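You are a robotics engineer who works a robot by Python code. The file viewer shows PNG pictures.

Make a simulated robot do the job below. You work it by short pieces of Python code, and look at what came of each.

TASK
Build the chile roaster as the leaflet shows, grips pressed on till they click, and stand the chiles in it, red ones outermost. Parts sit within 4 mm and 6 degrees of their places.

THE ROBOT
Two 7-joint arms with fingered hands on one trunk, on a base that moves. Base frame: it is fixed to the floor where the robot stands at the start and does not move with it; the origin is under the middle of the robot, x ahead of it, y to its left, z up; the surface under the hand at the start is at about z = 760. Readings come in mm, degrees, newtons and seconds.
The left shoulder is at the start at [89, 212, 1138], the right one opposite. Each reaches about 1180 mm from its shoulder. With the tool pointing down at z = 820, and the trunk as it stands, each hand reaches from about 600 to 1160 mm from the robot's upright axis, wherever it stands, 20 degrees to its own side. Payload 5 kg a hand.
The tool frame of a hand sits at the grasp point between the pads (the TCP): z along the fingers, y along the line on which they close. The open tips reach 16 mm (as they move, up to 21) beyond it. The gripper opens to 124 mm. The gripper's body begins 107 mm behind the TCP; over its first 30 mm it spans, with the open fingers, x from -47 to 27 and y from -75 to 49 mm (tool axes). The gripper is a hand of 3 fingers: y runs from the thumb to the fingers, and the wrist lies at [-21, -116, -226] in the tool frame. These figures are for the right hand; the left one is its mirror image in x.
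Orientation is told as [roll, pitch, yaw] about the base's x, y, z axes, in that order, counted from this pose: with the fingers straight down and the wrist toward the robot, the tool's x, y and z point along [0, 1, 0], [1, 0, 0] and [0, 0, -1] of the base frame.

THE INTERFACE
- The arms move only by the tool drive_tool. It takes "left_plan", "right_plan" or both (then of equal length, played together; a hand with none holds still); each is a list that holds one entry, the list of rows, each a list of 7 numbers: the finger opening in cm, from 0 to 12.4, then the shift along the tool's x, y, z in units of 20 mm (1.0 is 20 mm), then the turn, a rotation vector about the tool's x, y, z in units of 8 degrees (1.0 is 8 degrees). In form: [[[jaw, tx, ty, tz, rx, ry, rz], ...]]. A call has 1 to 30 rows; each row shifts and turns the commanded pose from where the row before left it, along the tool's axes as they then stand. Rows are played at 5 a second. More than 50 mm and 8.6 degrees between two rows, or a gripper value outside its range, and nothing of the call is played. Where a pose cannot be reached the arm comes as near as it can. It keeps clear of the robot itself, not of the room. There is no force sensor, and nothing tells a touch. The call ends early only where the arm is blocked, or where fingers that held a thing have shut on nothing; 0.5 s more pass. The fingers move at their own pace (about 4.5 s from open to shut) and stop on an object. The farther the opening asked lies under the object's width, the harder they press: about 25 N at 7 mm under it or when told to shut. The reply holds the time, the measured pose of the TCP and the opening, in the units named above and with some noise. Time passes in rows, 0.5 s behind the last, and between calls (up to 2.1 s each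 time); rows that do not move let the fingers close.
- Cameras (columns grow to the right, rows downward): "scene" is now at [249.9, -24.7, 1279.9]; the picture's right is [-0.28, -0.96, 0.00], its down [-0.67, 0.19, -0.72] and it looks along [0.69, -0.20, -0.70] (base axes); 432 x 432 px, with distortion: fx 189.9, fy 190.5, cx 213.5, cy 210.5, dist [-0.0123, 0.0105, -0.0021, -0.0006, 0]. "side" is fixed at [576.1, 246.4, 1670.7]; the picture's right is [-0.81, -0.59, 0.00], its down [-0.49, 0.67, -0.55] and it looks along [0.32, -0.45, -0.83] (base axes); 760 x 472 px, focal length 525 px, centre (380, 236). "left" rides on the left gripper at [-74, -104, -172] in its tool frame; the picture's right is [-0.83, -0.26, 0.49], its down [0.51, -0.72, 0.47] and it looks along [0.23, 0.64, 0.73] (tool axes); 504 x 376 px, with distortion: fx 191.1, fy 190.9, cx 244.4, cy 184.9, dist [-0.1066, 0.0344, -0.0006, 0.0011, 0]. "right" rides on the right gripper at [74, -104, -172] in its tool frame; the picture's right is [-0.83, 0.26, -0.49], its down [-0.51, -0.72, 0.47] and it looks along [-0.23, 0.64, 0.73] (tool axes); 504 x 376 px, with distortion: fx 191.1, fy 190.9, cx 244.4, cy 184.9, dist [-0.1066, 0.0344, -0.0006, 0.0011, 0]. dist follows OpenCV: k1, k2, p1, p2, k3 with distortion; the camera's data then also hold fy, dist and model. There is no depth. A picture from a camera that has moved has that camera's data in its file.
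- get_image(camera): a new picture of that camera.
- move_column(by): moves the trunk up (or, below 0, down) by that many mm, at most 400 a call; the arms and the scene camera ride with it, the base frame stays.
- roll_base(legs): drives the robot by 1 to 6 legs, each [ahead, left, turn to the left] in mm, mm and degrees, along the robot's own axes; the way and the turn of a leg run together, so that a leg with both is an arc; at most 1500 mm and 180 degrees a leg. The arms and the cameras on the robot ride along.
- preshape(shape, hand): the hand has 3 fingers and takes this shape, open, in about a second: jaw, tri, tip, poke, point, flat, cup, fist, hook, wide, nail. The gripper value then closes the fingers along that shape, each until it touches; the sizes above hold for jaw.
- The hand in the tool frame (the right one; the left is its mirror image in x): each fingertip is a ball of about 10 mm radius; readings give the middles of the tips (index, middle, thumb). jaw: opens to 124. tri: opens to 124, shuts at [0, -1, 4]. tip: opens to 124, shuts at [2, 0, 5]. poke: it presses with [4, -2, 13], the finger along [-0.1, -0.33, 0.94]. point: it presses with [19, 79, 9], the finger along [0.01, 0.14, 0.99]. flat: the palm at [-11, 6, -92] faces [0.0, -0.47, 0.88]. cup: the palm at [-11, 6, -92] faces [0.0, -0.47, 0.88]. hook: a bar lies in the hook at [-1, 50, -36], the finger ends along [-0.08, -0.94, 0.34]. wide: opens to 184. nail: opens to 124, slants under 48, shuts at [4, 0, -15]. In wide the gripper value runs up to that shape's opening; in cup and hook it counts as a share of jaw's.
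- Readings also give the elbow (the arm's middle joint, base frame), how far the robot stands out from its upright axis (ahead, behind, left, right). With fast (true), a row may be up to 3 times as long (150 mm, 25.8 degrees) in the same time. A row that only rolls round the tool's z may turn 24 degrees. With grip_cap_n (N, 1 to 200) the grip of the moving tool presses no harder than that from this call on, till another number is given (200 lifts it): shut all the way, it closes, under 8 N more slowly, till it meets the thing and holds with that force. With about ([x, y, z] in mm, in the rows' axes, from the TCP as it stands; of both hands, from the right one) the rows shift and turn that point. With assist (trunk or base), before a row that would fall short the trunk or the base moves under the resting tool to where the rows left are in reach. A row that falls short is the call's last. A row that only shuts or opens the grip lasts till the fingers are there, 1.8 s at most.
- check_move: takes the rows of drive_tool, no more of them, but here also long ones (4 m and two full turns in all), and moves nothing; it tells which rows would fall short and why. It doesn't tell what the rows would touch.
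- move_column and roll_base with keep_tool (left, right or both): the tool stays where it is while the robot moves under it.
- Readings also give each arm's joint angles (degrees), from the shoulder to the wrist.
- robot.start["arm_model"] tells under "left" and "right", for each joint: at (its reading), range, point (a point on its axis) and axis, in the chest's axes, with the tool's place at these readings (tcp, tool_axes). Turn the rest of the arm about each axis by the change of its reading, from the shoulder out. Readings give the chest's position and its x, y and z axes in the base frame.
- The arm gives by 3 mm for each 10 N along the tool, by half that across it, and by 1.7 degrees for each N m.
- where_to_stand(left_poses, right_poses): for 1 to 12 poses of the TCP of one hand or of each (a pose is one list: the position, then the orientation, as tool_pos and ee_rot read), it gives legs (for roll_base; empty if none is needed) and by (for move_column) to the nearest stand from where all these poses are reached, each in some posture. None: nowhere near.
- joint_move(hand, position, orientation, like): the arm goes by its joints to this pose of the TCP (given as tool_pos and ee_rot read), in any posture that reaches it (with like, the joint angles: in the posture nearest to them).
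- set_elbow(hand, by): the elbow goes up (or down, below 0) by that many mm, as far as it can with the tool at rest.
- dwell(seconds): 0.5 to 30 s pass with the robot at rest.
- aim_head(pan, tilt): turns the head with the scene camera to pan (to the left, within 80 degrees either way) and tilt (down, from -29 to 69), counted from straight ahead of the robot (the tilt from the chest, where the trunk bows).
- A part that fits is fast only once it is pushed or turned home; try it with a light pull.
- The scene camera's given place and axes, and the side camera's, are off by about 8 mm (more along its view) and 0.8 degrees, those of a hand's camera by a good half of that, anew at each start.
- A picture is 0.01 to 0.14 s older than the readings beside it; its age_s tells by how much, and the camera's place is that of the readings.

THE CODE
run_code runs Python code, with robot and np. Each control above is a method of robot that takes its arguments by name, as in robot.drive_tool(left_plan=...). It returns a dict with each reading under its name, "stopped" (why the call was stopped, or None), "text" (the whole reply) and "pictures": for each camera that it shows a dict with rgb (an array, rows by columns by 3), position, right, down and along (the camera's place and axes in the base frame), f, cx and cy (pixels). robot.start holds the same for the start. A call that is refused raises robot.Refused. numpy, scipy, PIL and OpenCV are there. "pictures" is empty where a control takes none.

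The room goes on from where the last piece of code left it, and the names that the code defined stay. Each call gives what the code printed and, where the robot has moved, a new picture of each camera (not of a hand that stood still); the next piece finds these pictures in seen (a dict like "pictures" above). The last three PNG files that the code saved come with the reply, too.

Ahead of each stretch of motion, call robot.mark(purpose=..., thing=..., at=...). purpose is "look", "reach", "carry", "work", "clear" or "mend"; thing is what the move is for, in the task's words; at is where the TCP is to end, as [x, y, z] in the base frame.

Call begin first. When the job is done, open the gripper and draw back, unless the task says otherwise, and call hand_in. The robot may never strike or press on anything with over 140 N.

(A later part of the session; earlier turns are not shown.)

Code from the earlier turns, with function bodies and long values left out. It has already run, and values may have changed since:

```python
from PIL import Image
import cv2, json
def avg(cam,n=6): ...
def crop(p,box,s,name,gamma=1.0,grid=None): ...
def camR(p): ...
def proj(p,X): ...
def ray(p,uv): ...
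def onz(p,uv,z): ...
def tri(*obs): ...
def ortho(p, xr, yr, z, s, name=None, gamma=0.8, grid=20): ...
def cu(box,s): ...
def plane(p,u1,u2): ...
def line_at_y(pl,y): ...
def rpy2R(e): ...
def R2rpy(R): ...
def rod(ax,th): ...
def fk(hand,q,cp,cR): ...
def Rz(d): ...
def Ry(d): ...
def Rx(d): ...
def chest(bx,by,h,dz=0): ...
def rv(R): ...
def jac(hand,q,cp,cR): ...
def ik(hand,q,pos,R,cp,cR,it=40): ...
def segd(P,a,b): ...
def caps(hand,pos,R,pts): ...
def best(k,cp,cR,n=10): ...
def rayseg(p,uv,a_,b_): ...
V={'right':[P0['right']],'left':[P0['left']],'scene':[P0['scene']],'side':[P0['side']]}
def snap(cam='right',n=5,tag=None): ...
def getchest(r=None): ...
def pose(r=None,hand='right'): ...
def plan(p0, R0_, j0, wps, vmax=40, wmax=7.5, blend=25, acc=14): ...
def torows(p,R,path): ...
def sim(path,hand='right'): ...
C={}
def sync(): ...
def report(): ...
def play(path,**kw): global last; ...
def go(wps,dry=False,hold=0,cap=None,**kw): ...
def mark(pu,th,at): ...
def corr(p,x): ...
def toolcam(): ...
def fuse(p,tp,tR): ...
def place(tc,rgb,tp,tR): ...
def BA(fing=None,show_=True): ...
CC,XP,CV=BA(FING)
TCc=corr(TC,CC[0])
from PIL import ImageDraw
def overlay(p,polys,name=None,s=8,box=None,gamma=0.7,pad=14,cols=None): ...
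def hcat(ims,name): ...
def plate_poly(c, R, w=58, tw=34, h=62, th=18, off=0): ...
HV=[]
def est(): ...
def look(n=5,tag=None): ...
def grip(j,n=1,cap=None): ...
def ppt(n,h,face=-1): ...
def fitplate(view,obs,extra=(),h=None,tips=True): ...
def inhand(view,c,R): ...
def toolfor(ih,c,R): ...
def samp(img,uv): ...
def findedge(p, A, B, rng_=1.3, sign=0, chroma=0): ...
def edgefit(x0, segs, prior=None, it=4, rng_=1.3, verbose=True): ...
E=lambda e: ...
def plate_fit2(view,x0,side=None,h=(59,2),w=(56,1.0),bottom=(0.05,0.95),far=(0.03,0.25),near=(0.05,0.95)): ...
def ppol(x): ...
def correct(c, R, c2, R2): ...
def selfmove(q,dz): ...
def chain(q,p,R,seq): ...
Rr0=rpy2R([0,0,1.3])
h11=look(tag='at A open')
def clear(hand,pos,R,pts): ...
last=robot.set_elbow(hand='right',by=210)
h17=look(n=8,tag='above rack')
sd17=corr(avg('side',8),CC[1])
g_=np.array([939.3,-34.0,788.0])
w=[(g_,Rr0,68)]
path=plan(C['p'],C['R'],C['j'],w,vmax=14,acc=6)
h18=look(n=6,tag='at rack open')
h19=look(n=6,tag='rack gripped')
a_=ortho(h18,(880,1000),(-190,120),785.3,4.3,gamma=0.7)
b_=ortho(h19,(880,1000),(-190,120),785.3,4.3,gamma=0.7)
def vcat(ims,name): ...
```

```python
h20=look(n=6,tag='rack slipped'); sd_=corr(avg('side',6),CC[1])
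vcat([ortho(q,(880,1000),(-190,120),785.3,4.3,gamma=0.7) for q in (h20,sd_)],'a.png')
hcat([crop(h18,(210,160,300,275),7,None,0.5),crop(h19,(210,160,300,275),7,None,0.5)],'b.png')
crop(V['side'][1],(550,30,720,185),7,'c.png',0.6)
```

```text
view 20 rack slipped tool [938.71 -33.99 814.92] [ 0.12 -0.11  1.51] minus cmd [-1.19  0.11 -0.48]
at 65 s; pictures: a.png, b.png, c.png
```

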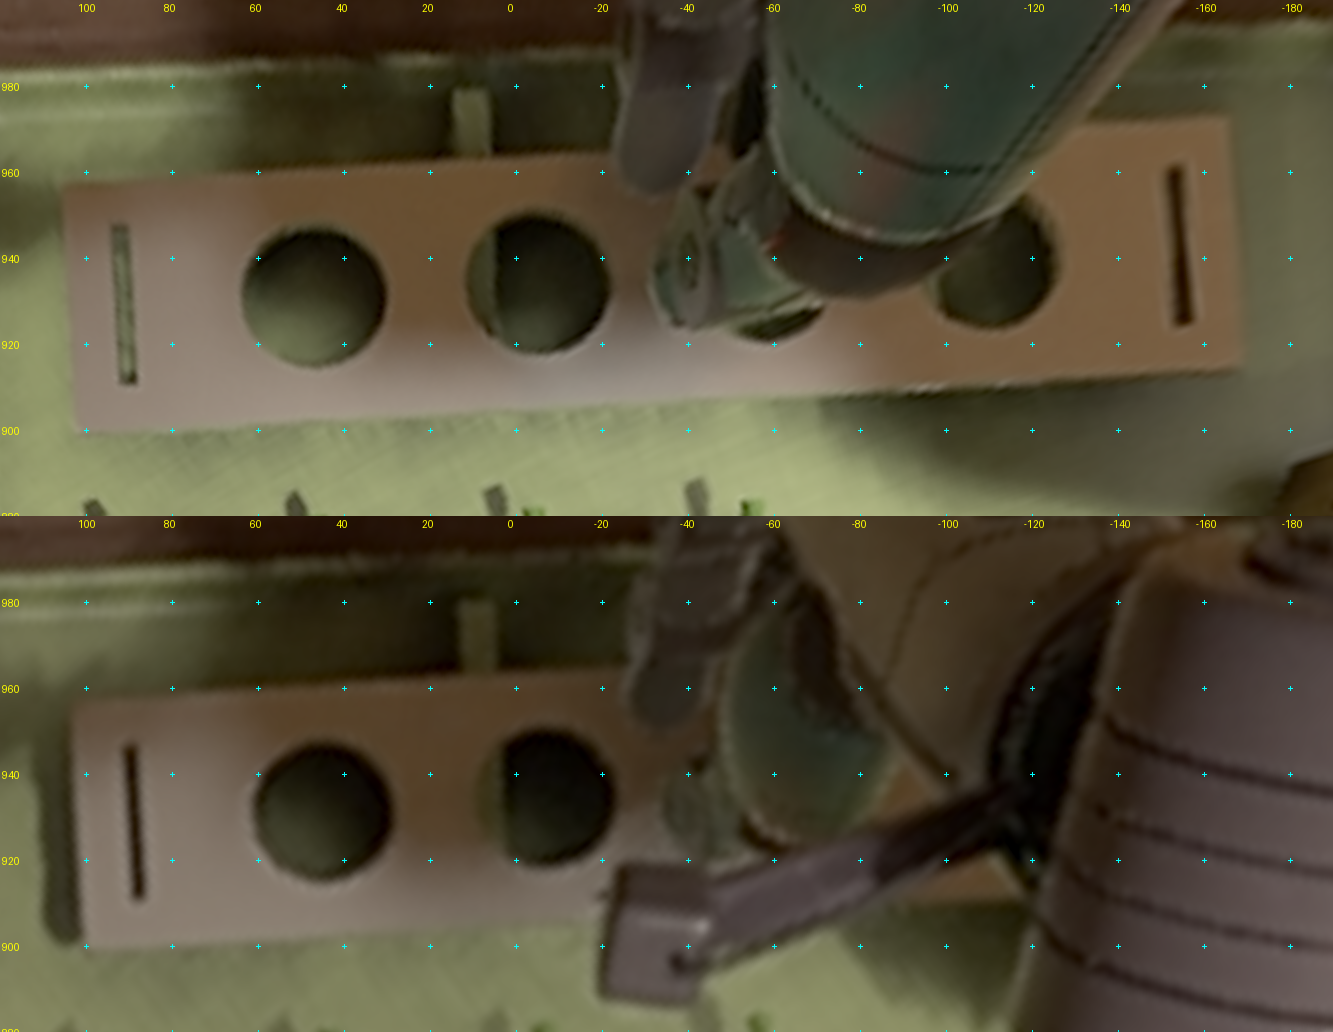

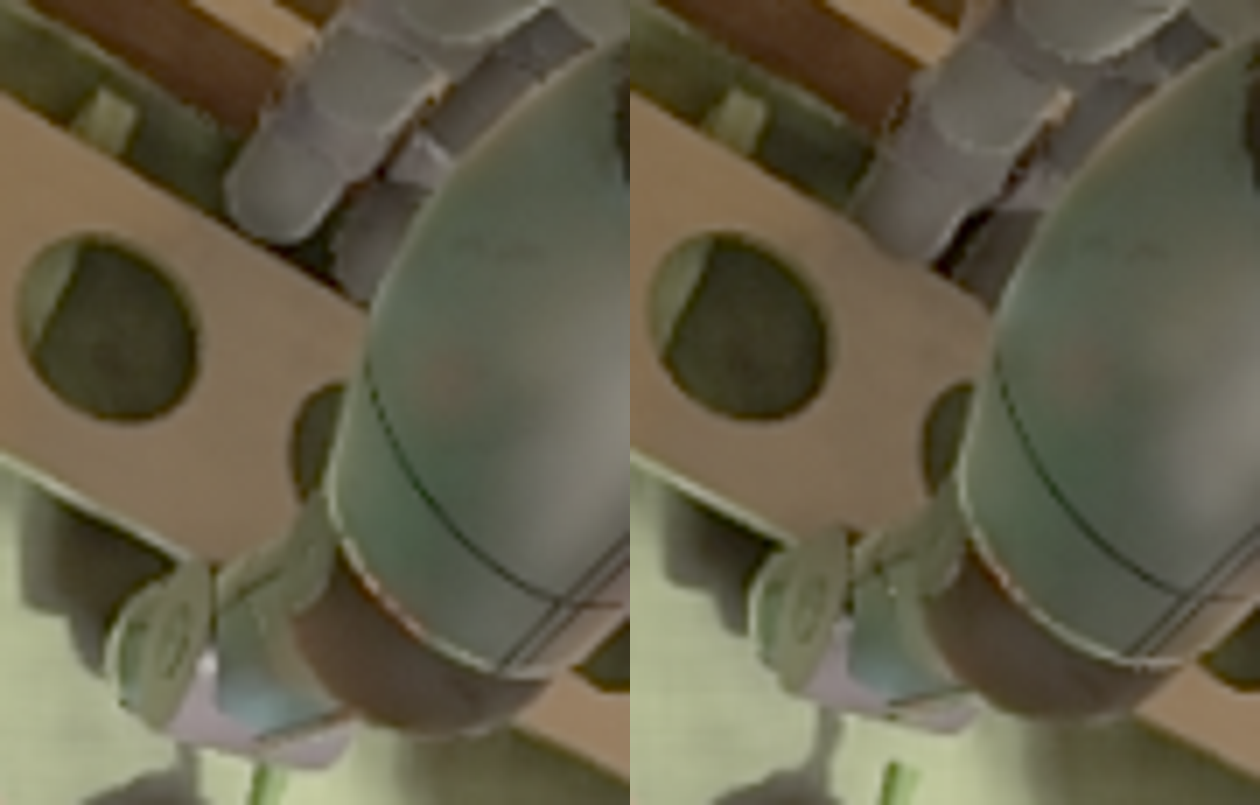

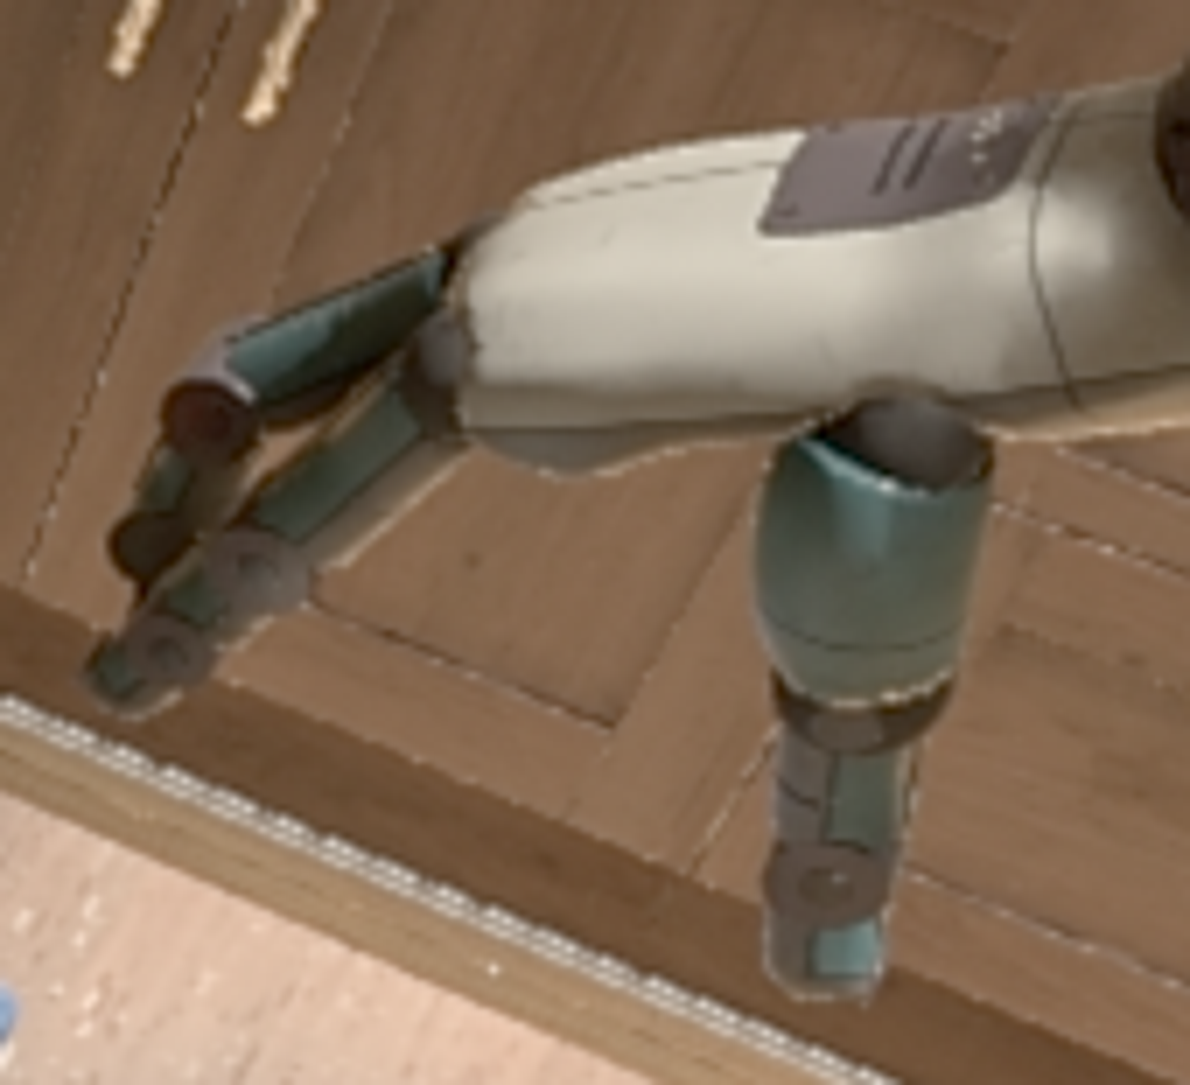

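```python
C['p']=np.array([939.3,-34.0,815.5]); C['R']=rpy2R([0.1,-0.1,1.4]); C['j']=33
Rr1=rpy2R([-0.1,-2,3.1]); g_=np.array([937.9,-31.5,783.9])
mark('mend','rack',g_)
path=[(C['p'],C['R'],68)]+plan(C['p'],C['R'],68,[(g_+[0,0,22],Rr1,68),(g_,Rr1,68)],vmax=8,acc=4,blend=4); assert sim(path)>15
play(path[:1]); assert last['right_opening']>63
play(path[1:])
h21=look(n=6,tag='at rack open 2')
grip(0,2,cap=15)
h22=look(n=6,tag='rack gripped 2')
vcat([ortho(q,(880,1000),(-190,120),785.3,4.3,gamma=0.7) for q in (h21,h22)],'a.png')
hcat([crop(h21,(210,160,300,275),7,None,0.5),crop(h22,(210,160,300,275),7,None,0.5)],'b.png')
```

```text
sim rows 7 clear 21 fing-shelf margin 32 err 0.2 q [ 92.  13. -85.  75.  28. -80.  87.] elbow [ 741. -492. 1067.]
t 66.8 stopped None pos [939.9 -34.2 815.4] rot [0.2, -0.1, 1.5] open 64.6 | meas-cmd [ 0.6 -0.2 -0.1] [0.1 0.  0.1]
   q [93.5, 13.1, -83.1, 76.3, 31.5, -82.9, 86.6] elbow [746.5, -493.6, 1082.4] chest [ 215.7 -398.5 1265.1] clear 20 fing-shelf tips [[8.8, 43.0, 5.3], [-16.6, 44.3, 4.8], [-0.2, -44.9, 4.0]]
t 68.4 stopped None pos [935.7 -31.5 783. ] rot [0.0, -1.7, 3.2] open 64.6 | meas-cmd [-2.2 -0.  -0.9] [0.08 0.31 0.1 ]
   q [91.5, 12.8, -84.4, 75.4, 28.1, -79.8, 86.8] elbow [740.5, -495.5, 1063.8] chest [ 215.7 -398.4 1265.1] clear 26 fing-shelf tips [[8.8, 43.0, 5.3], [-16.6, 44.3, 4.8], [-0.2, -44.9, 4.0]]
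view 21 at rack open 2 tool [935.82 -31.49 782.65] [ 0.01 -1.73  3.26] minus cmd [-2.08  0.01 -1.25]
t 70.1 stopped None pos [936.2 -31.4 782.8] rot [0.1, -1.8, 3.2] open 34.9 | meas-cmd [-1.7  0.1 -1.1] [0.19 0.21 0.11]
   q [91.5, 12.8, -84.4, 75.3, 28.0, -79.8, 86.9] elbow [740.5, -495.5, 1063.8] chest [ 215.9 -398.4 1265.1] clear 26 fing-shelf tips [[7.8, 19.9, 2.8], [-15.9, 24.5, 2.9], [0.6, -18.5, 0.4]]
view 22 rack gripped 2 tool [936.3  -31.3  782.39] [ 0.06 -1.82  3.26] minus cmd [-1.6   0.2  -1.51]
at 70 s; pictures: scene, right, side, a.png, b.png
```

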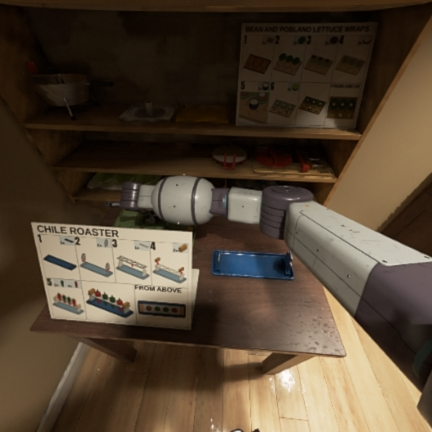

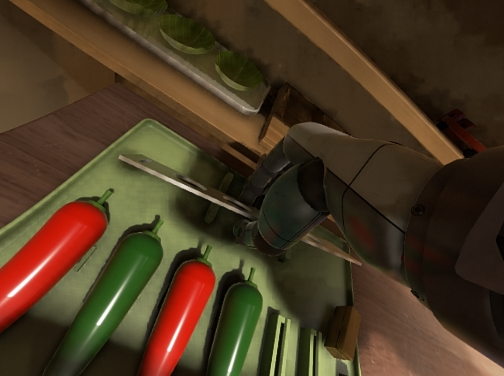

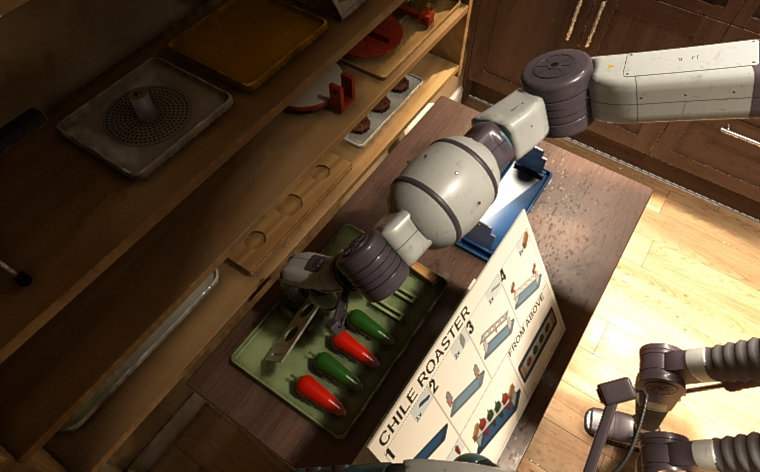

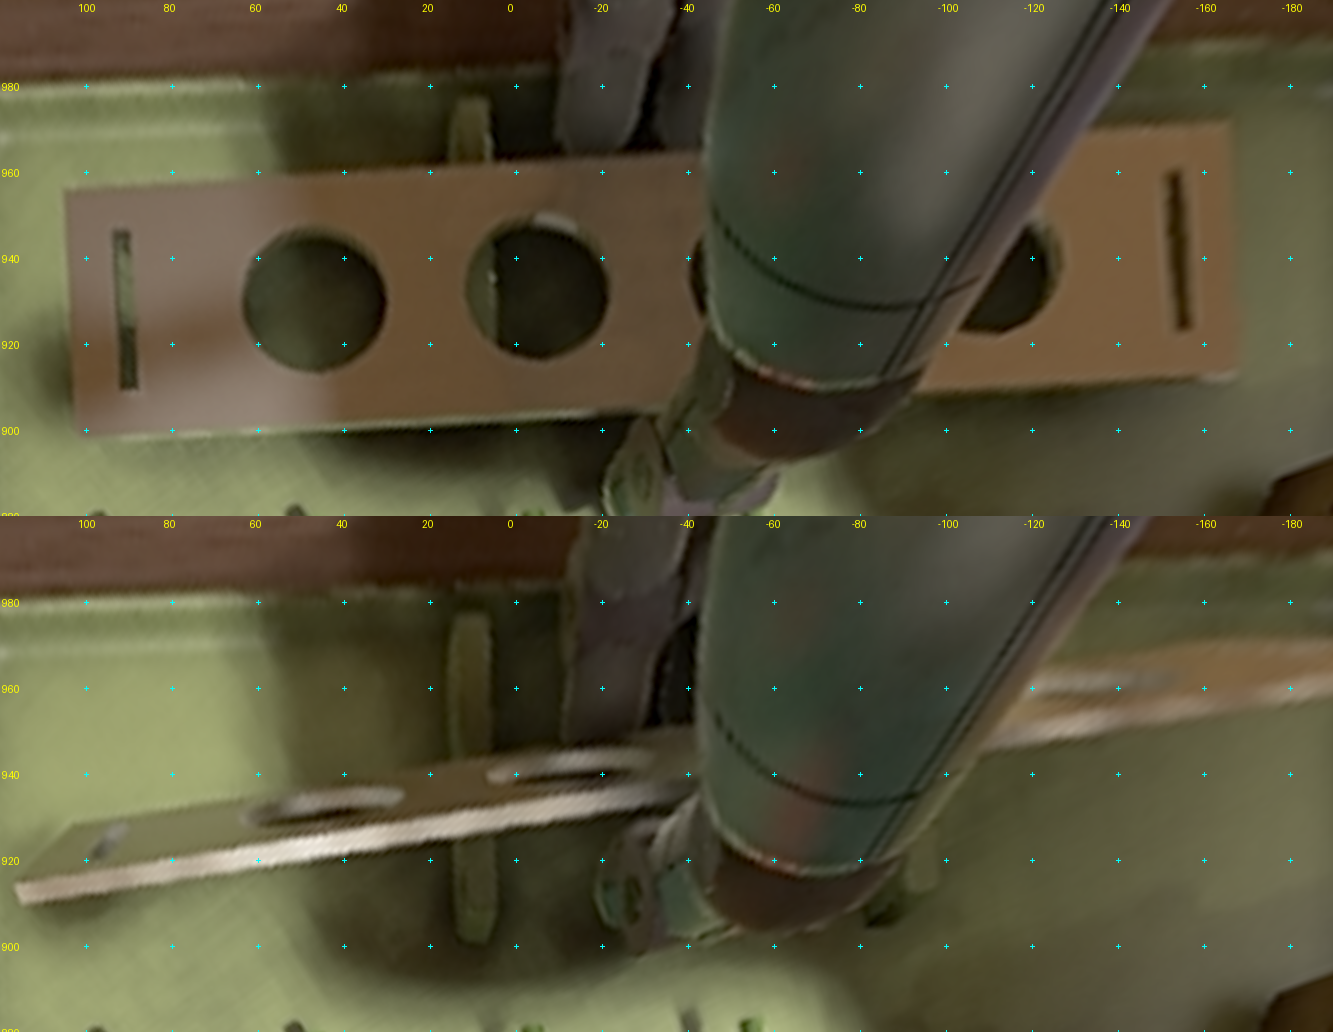

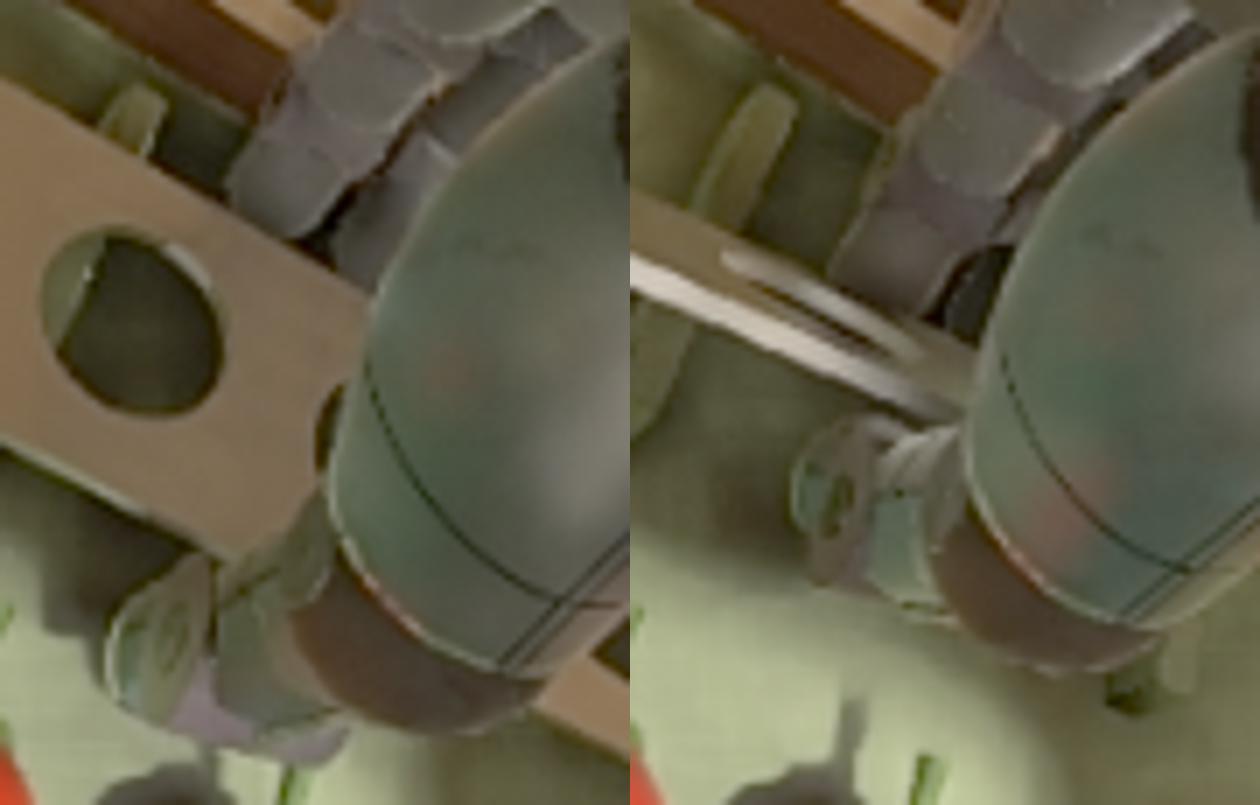

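```python
v3=CV['r3']; s3c=corr(V['side'][3],CC[1]); W3=lambda p:v3['tp']+v3['tR']@np.array(p,float)
def planeview(cam,o,ex,ey,xr,yr,s,gamma=0.7,grid=10,marks=()):
    xs=xr[0]+(np.arange(int((xr[1]-xr[0])*s))+.5)/s; ys=yr[0]+(np.arange(int((yr[1]-yr[0])*s))+.5)/s
    X,Y=np.meshgrid(xs,ys); uv=proj(cam,o+X[...,None]*ex+Y[...,None]*ey)-0.5
    a=cv2.remap(np.asarray(cam['rgb'],np.float32),uv[...,0].astype(np.float32),uv[...,1].astype(np.float32),cv2.INTER_CUBIC)
    im=Image.fromarray(np.clip(255*(np.clip(a,0,255)/255)**gamma,0,255).astype(np.uint8)); d=ImageDraw.Draw(im)
    gx=range(int(np.ceil(xr[0]/grid)*grid),int(xr[1]),grid); gy=range(int(np.ceil(yr[0]/grid)*grid),int(yr[1]),grid)
    for x in gx:
        d.text(((x-xr[0])*s-6,2),str(x),fill=(255,255,0))
        for y in gy:
            u,v=(x-xr[0])*s,(y-yr[0])*s; d.line([(u-2,v),(u+2,v)],fill=(0,255,255)); d.line([(u,v-2),(u,v+2)],fill=(0,255,255))
    for y in gy: d.text((2,(y-yr[0])*s-5),str(y),fill=(255,255,0))
    for x,y,r_ in marks: d.ellipse([(x-r_-xr[0])*s,(y-r_-yr[0])*s,(x+r_-xr[0])*s,(y+r_-yr[0])*s],outline=(255,0,255))
    return im
v1=CV['r1']; s1c=corr(V['side'][1],CC[1])
planeview(s3c,v3['tp'],v3['tR'][:,1],v3['tR'][:,2],(-100,100),(-130,30),6,marks=[(-42.5,4.6,10),(42.3,4.9,10)]).save('a.png')
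planeview(s1c,v1['tp'],v1['tR'][:,1],v1['tR'][:,2],(-100,100),(-130,30),6,marks=[(-71.3,2.1,10),(71.1,4.2,10)]).save('b.png')
planeview(V['scene'][3],v3['tp'],v3['tR'][:,1],v3['tR'][:,2],(-100,100),(-130,30),6,gamma=0.5,marks=[(-42.5,4.6,10),(42.3,4.9,10)]).save('c.png')
```

```text
at 70 s; pictures: a.png, b.png, c.png
```

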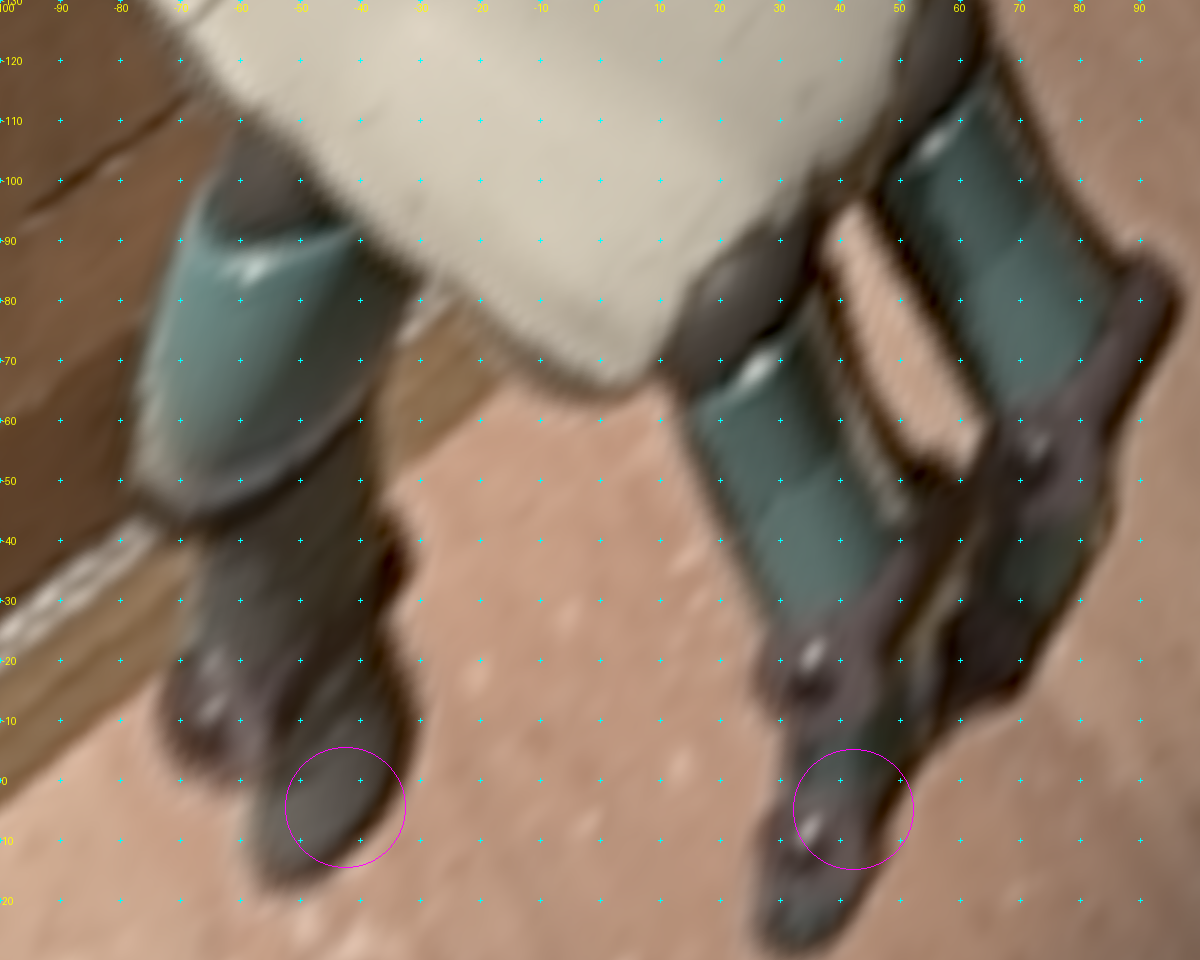

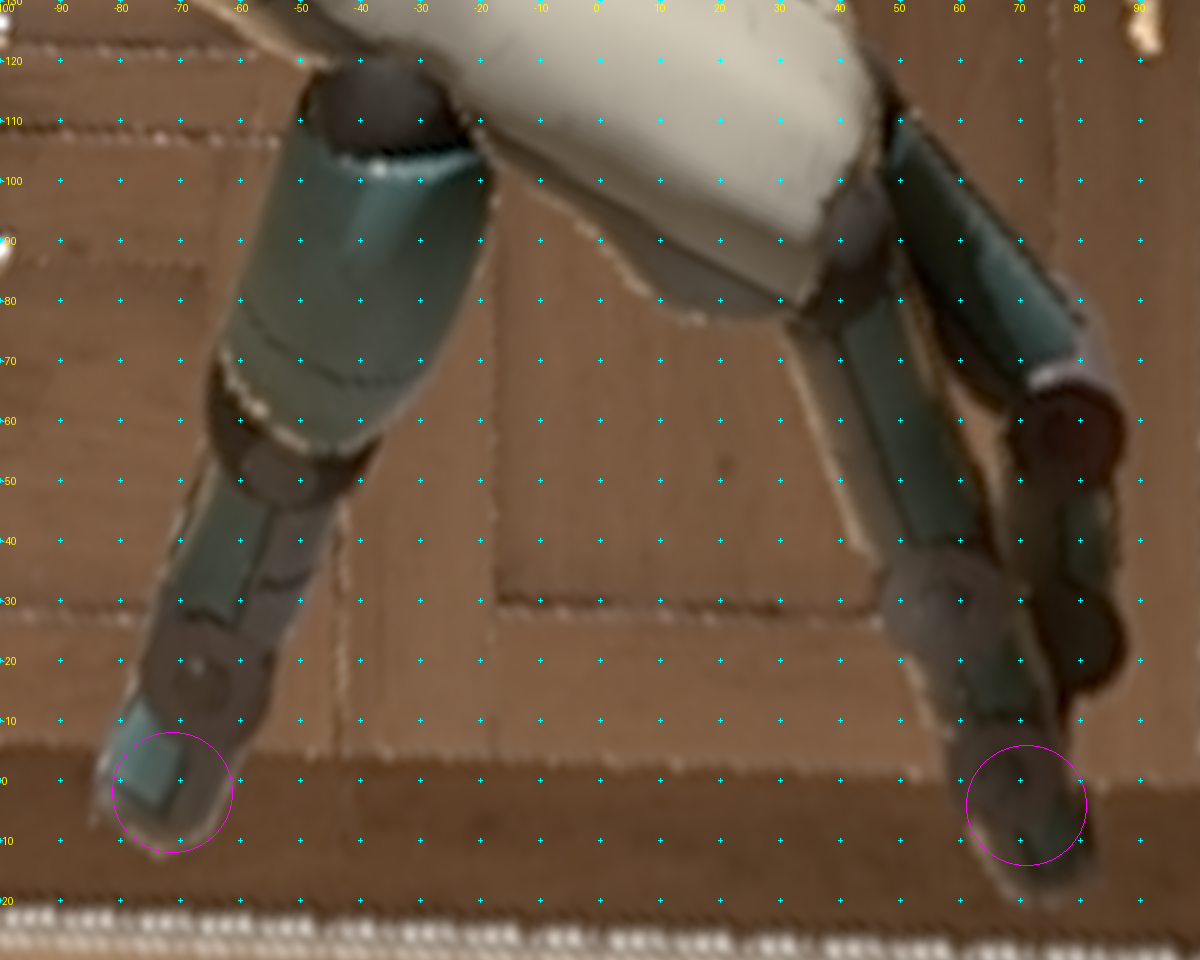

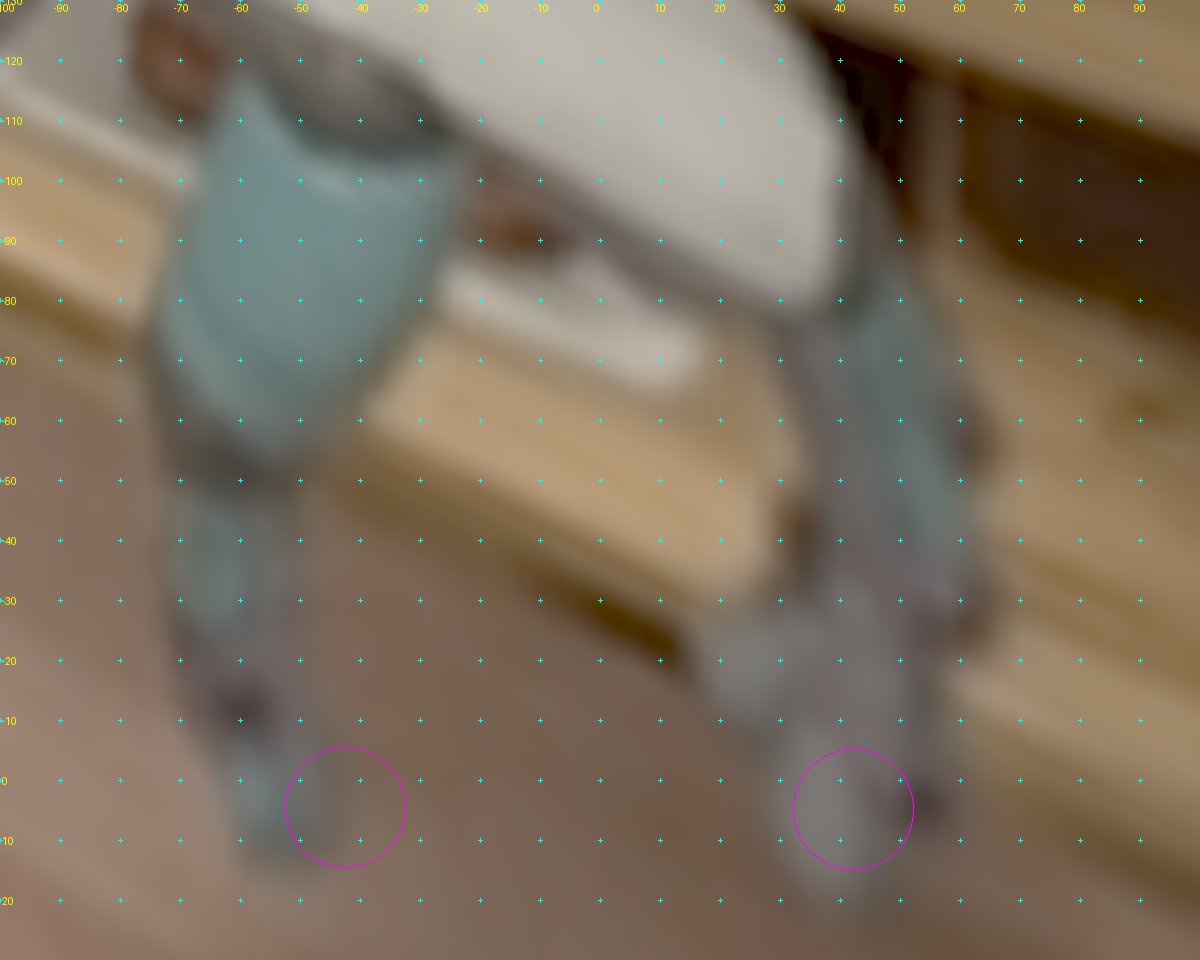

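```python
mark('mend','rack',C['p']+[-3,0,1])
p_=C['p'].copy()
play([(p_+np.array([-3,0,1])*(i+1)/12,C['R'],j) for i,j in enumerate(np.linspace(26,70,12))])
h23=look(n=6,tag='rack let down'); sd_=corr(avg('side',6),CC[1])
vcat([ortho(q,(870,990),(-190,120),785.3,4.3,gamma=0.7) for q in (h23,sd_)],'a.png')
```

```text
t 74.6 stopped None pos [934.6 -31.1 783.8] rot [0.1, -1.8, 3.2] open 70.4 | meas-cmd [-0.3  0.4 -1.1] [0.19 0.21 0.11]
   q [91.4, 12.9, -84.3, 75.7, 28.0, -80.1, 87.0] elbow [738.1, -492.7, 1062.2] chest [ 215.7 -398.5 1265.1] clear 27 fing-shelf tips [[9.5, 45.9, 5.6], [-16.6, 44.6, 5.4], [-0.2, -46.1, 4.1]]
view 23 rack let down tool [934.61 -31.34 783.78] [ 0.09 -1.82  3.27] minus cmd [-0.29  0.16 -1.12]
at 75 s; pictures: scene, right, side, a.png
```

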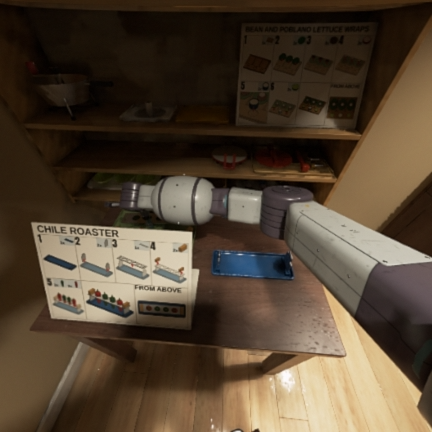

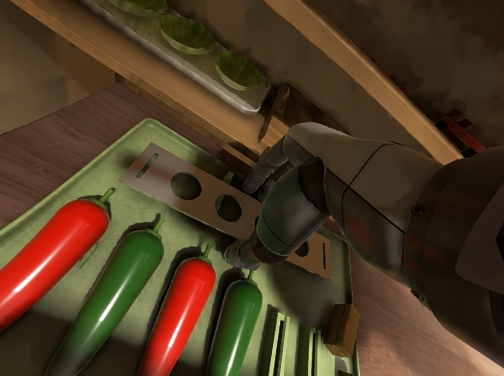

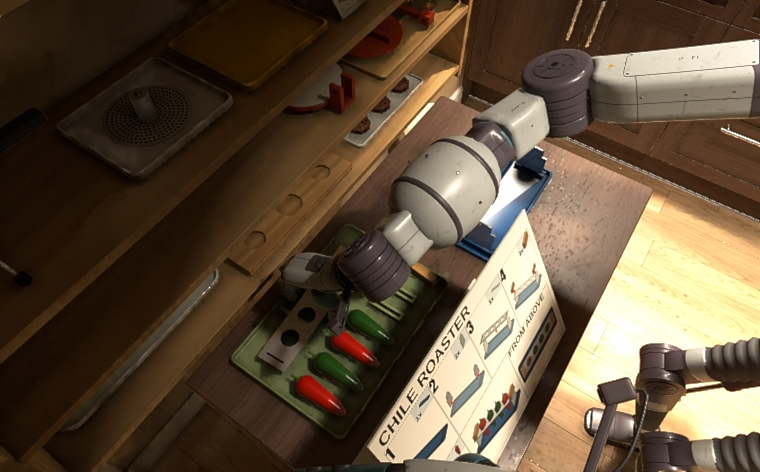

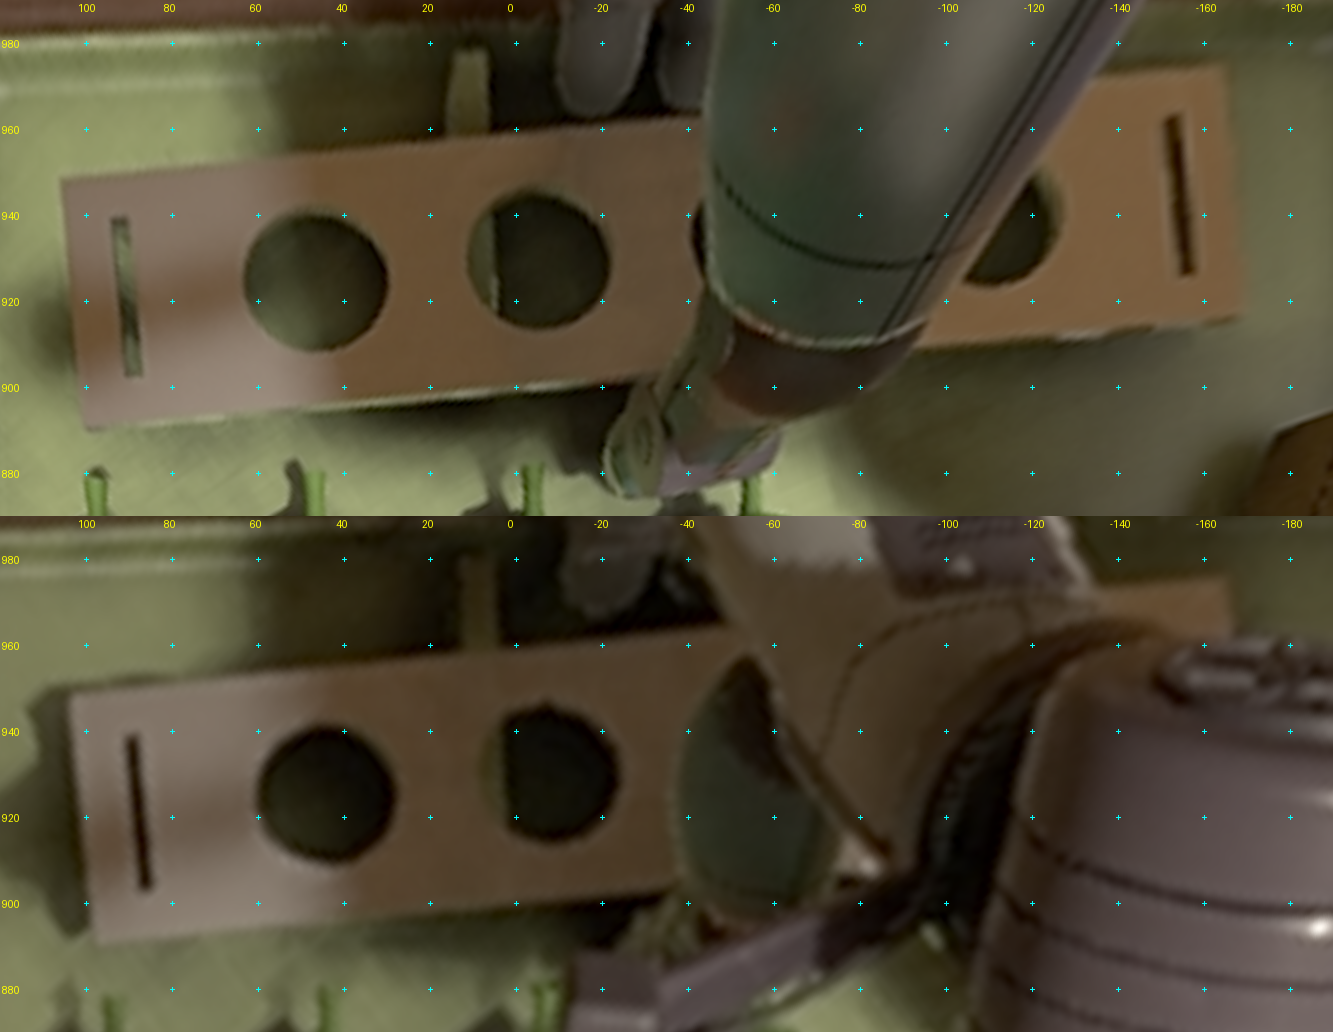

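```python
Rr1=rpy2R([-0.1,-1.6,5.3]); g_=np.array([934.9,-32.0,786.8])
mark('mend','rack',g_)
go([(g_,Rr1,66)],vmax=3,wmax=2,acc=3)
grip(48,2,cap=6)
h24=look(n=6,tag='rack gripped 3')
vcat([ortho(q,(870,990),(-190,120),785.3,4.3,gamma=0.7) for q in (h23,h24)],'a.png')
hcat([crop(h19,(210,160,300,275),7,None,0.5),crop(h24,(210,160,300,275),7,None,0.5)],'b.png')
```

```text
t 75.5 stopped None pos [935.4 -31.1 785.3] rot [0.0, -1.6, 5.4] open 65.3 | meas-cmd [ 0.5  0.9 -1.5] [0.1  0.01 0.1 ]
   q [91.6, 13.4, -84.3, 76.2, 28.5, -78.9, 85.1] elbow [743.4, -497.5, 1066.8] chest [ 215.6 -398.5 1265.1] clear 26 fing-shelf tips [[9.1, 43.3, 4.9], [-16.3, 42.8, 4.9], [0.2, -43.3, 4.4]]
t 76.6 stopped None pos [933.6 -32.4 785.5] rot [0.0, -1.6, 5.4] open 55.0 | meas-cmd [-1.3 -0.4 -1.3] [0.1  0.01 0.1 ]
   q [91.6, 13.5, -84.3, 76.3, 28.5, -78.9, 85.1] elbow [742.3, -497.7, 1063.3] chest [ 215.7 -398.4 1265.1] clear 28 fing-shelf tips [[8.6, 36.5, 4.8], [-16.2, 36.4, 4.0], [-0.4, -37.8, 2.7]]
view 24 rack gripped 3 tool [933.99 -32.42 784.78] [-0.02 -1.65  5.43] minus cmd [-0.91 -0.42 -2.02]
at 77 s; pictures: scene, right, side, a.png, b.png
```

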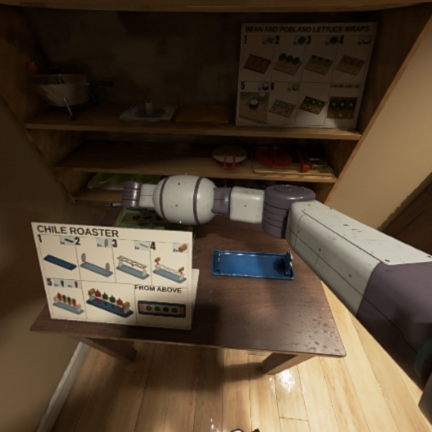

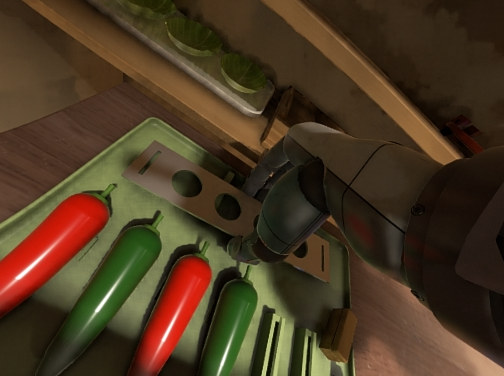

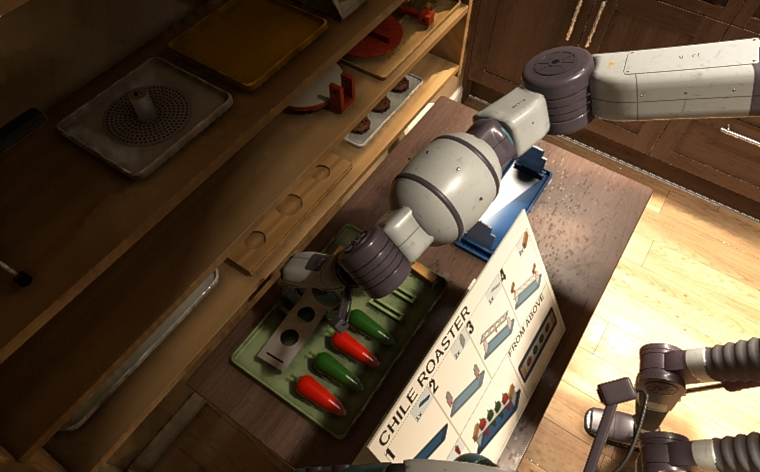

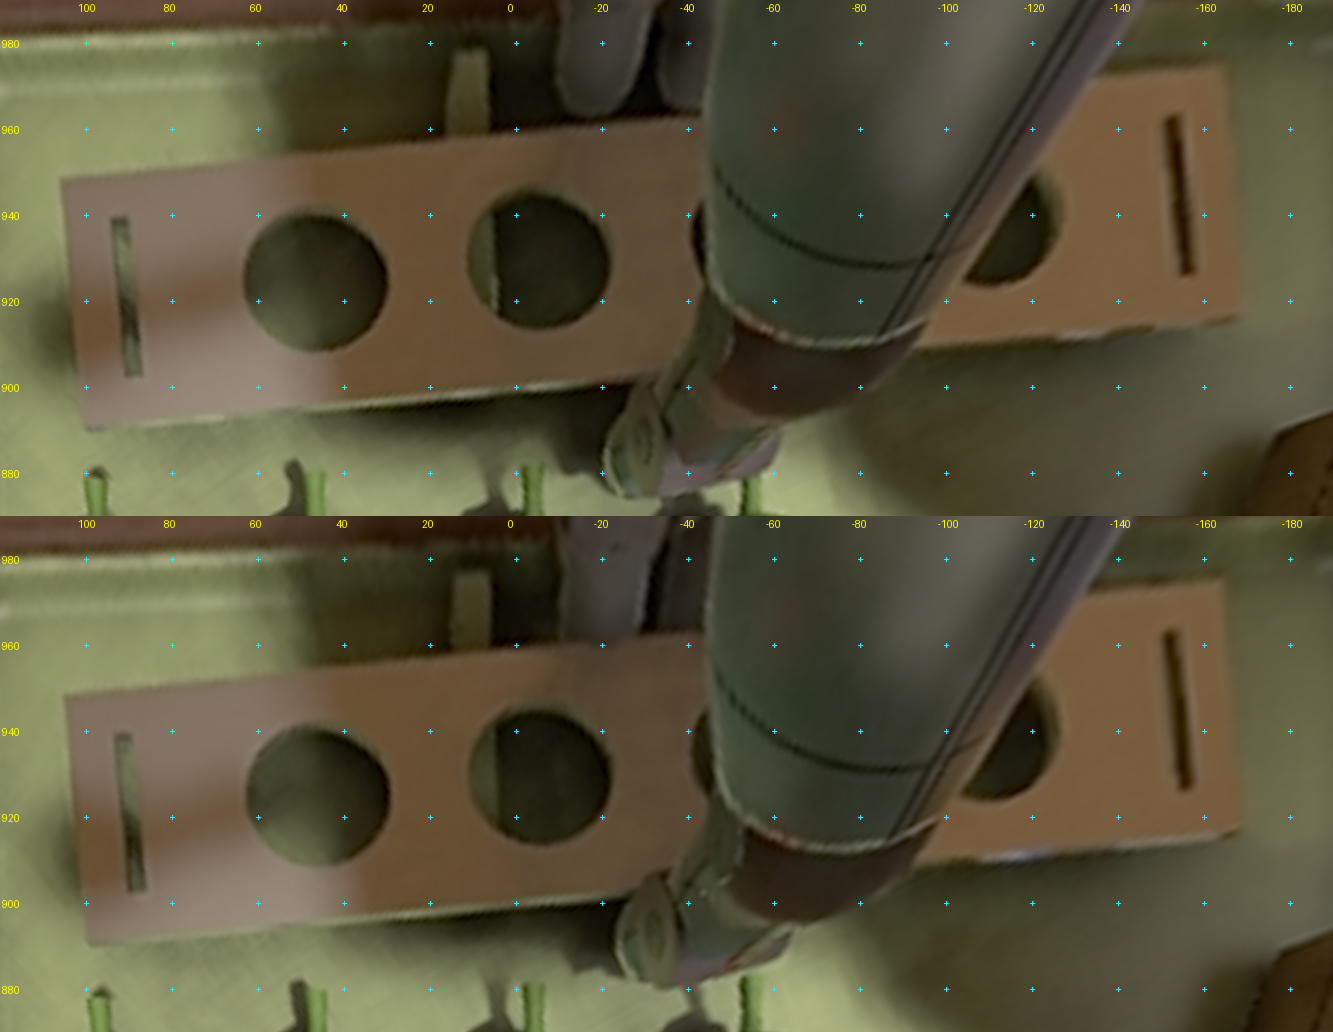

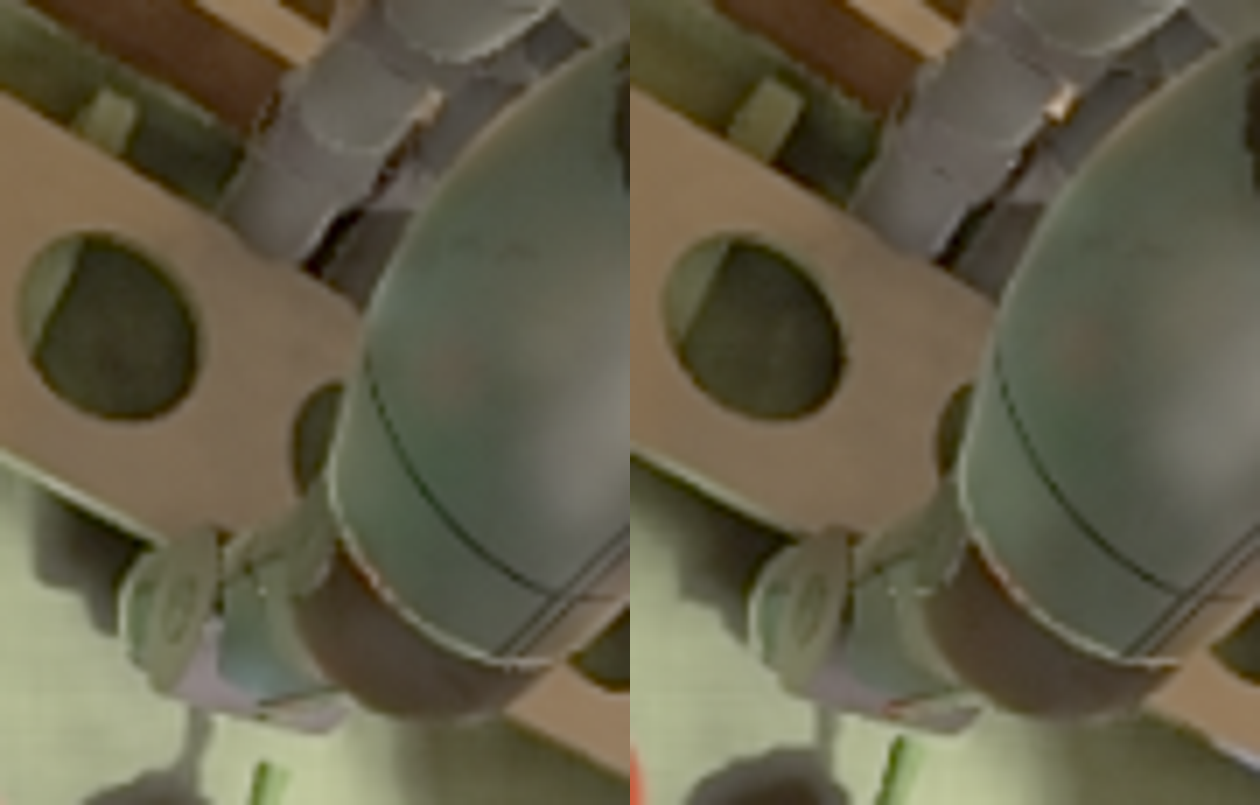

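```python
p_=C['p'].copy()
mark('carry','rack',p_+[0,0,5])
play([(p_+[0,0,d],Rr1,48) for d in (0,0,0.7,1.5,2.5,3.7,5)],grip_cap_n=10)
h25=look(n=6,tag='rack lift 5')
vcat([ortho(q,(870,990),(-190,120),785.3,4.3,gamma=0.7) for q in (h24,same(h25,h24))],'a.png')
hcat([crop(h24,(210,160,300,275),7,None,0.5),crop(h25,(210,160,300,275),7,None,0.5)],'b.png')
```

```text
t 78.4 stopped None pos [934.1 -32.8 789.8] rot [0.0, -1.6, 5.4] open 52.3 | meas-cmd [-0.8 -0.8 -2. ] [0.1  0.01 0.1 ]
   q [92.3, 13.6, -85.0, 76.6, 29.2, -78.9, 85.5] elbow [744.7, -497.1, 1072.5] chest [ 215.9 -398.4 1265.6] clear 27 fing-shelf tips [[9.1, 34.2, 4.5], [-15.7, 36.3, 5.1], [-0.4, -38.2, 3.5]]
view 25 rack lift 5 tool [934.27 -32.76 789.66] [-0.   -1.64  5.42] minus cmd [-0.63 -0.76 -2.14]
Traceback (most recent call last):
  File "code55", line 6, in <module>
    vcat([ortho(q,(870,990),(-190,120),785.3,4.3,gamma=0.7) for q in (h24,same(h25,h24))],'a.png')
                                                                          ^^^^
NameError: name 'same' is not defined
at 78 s; pictures: scene, right, side
```

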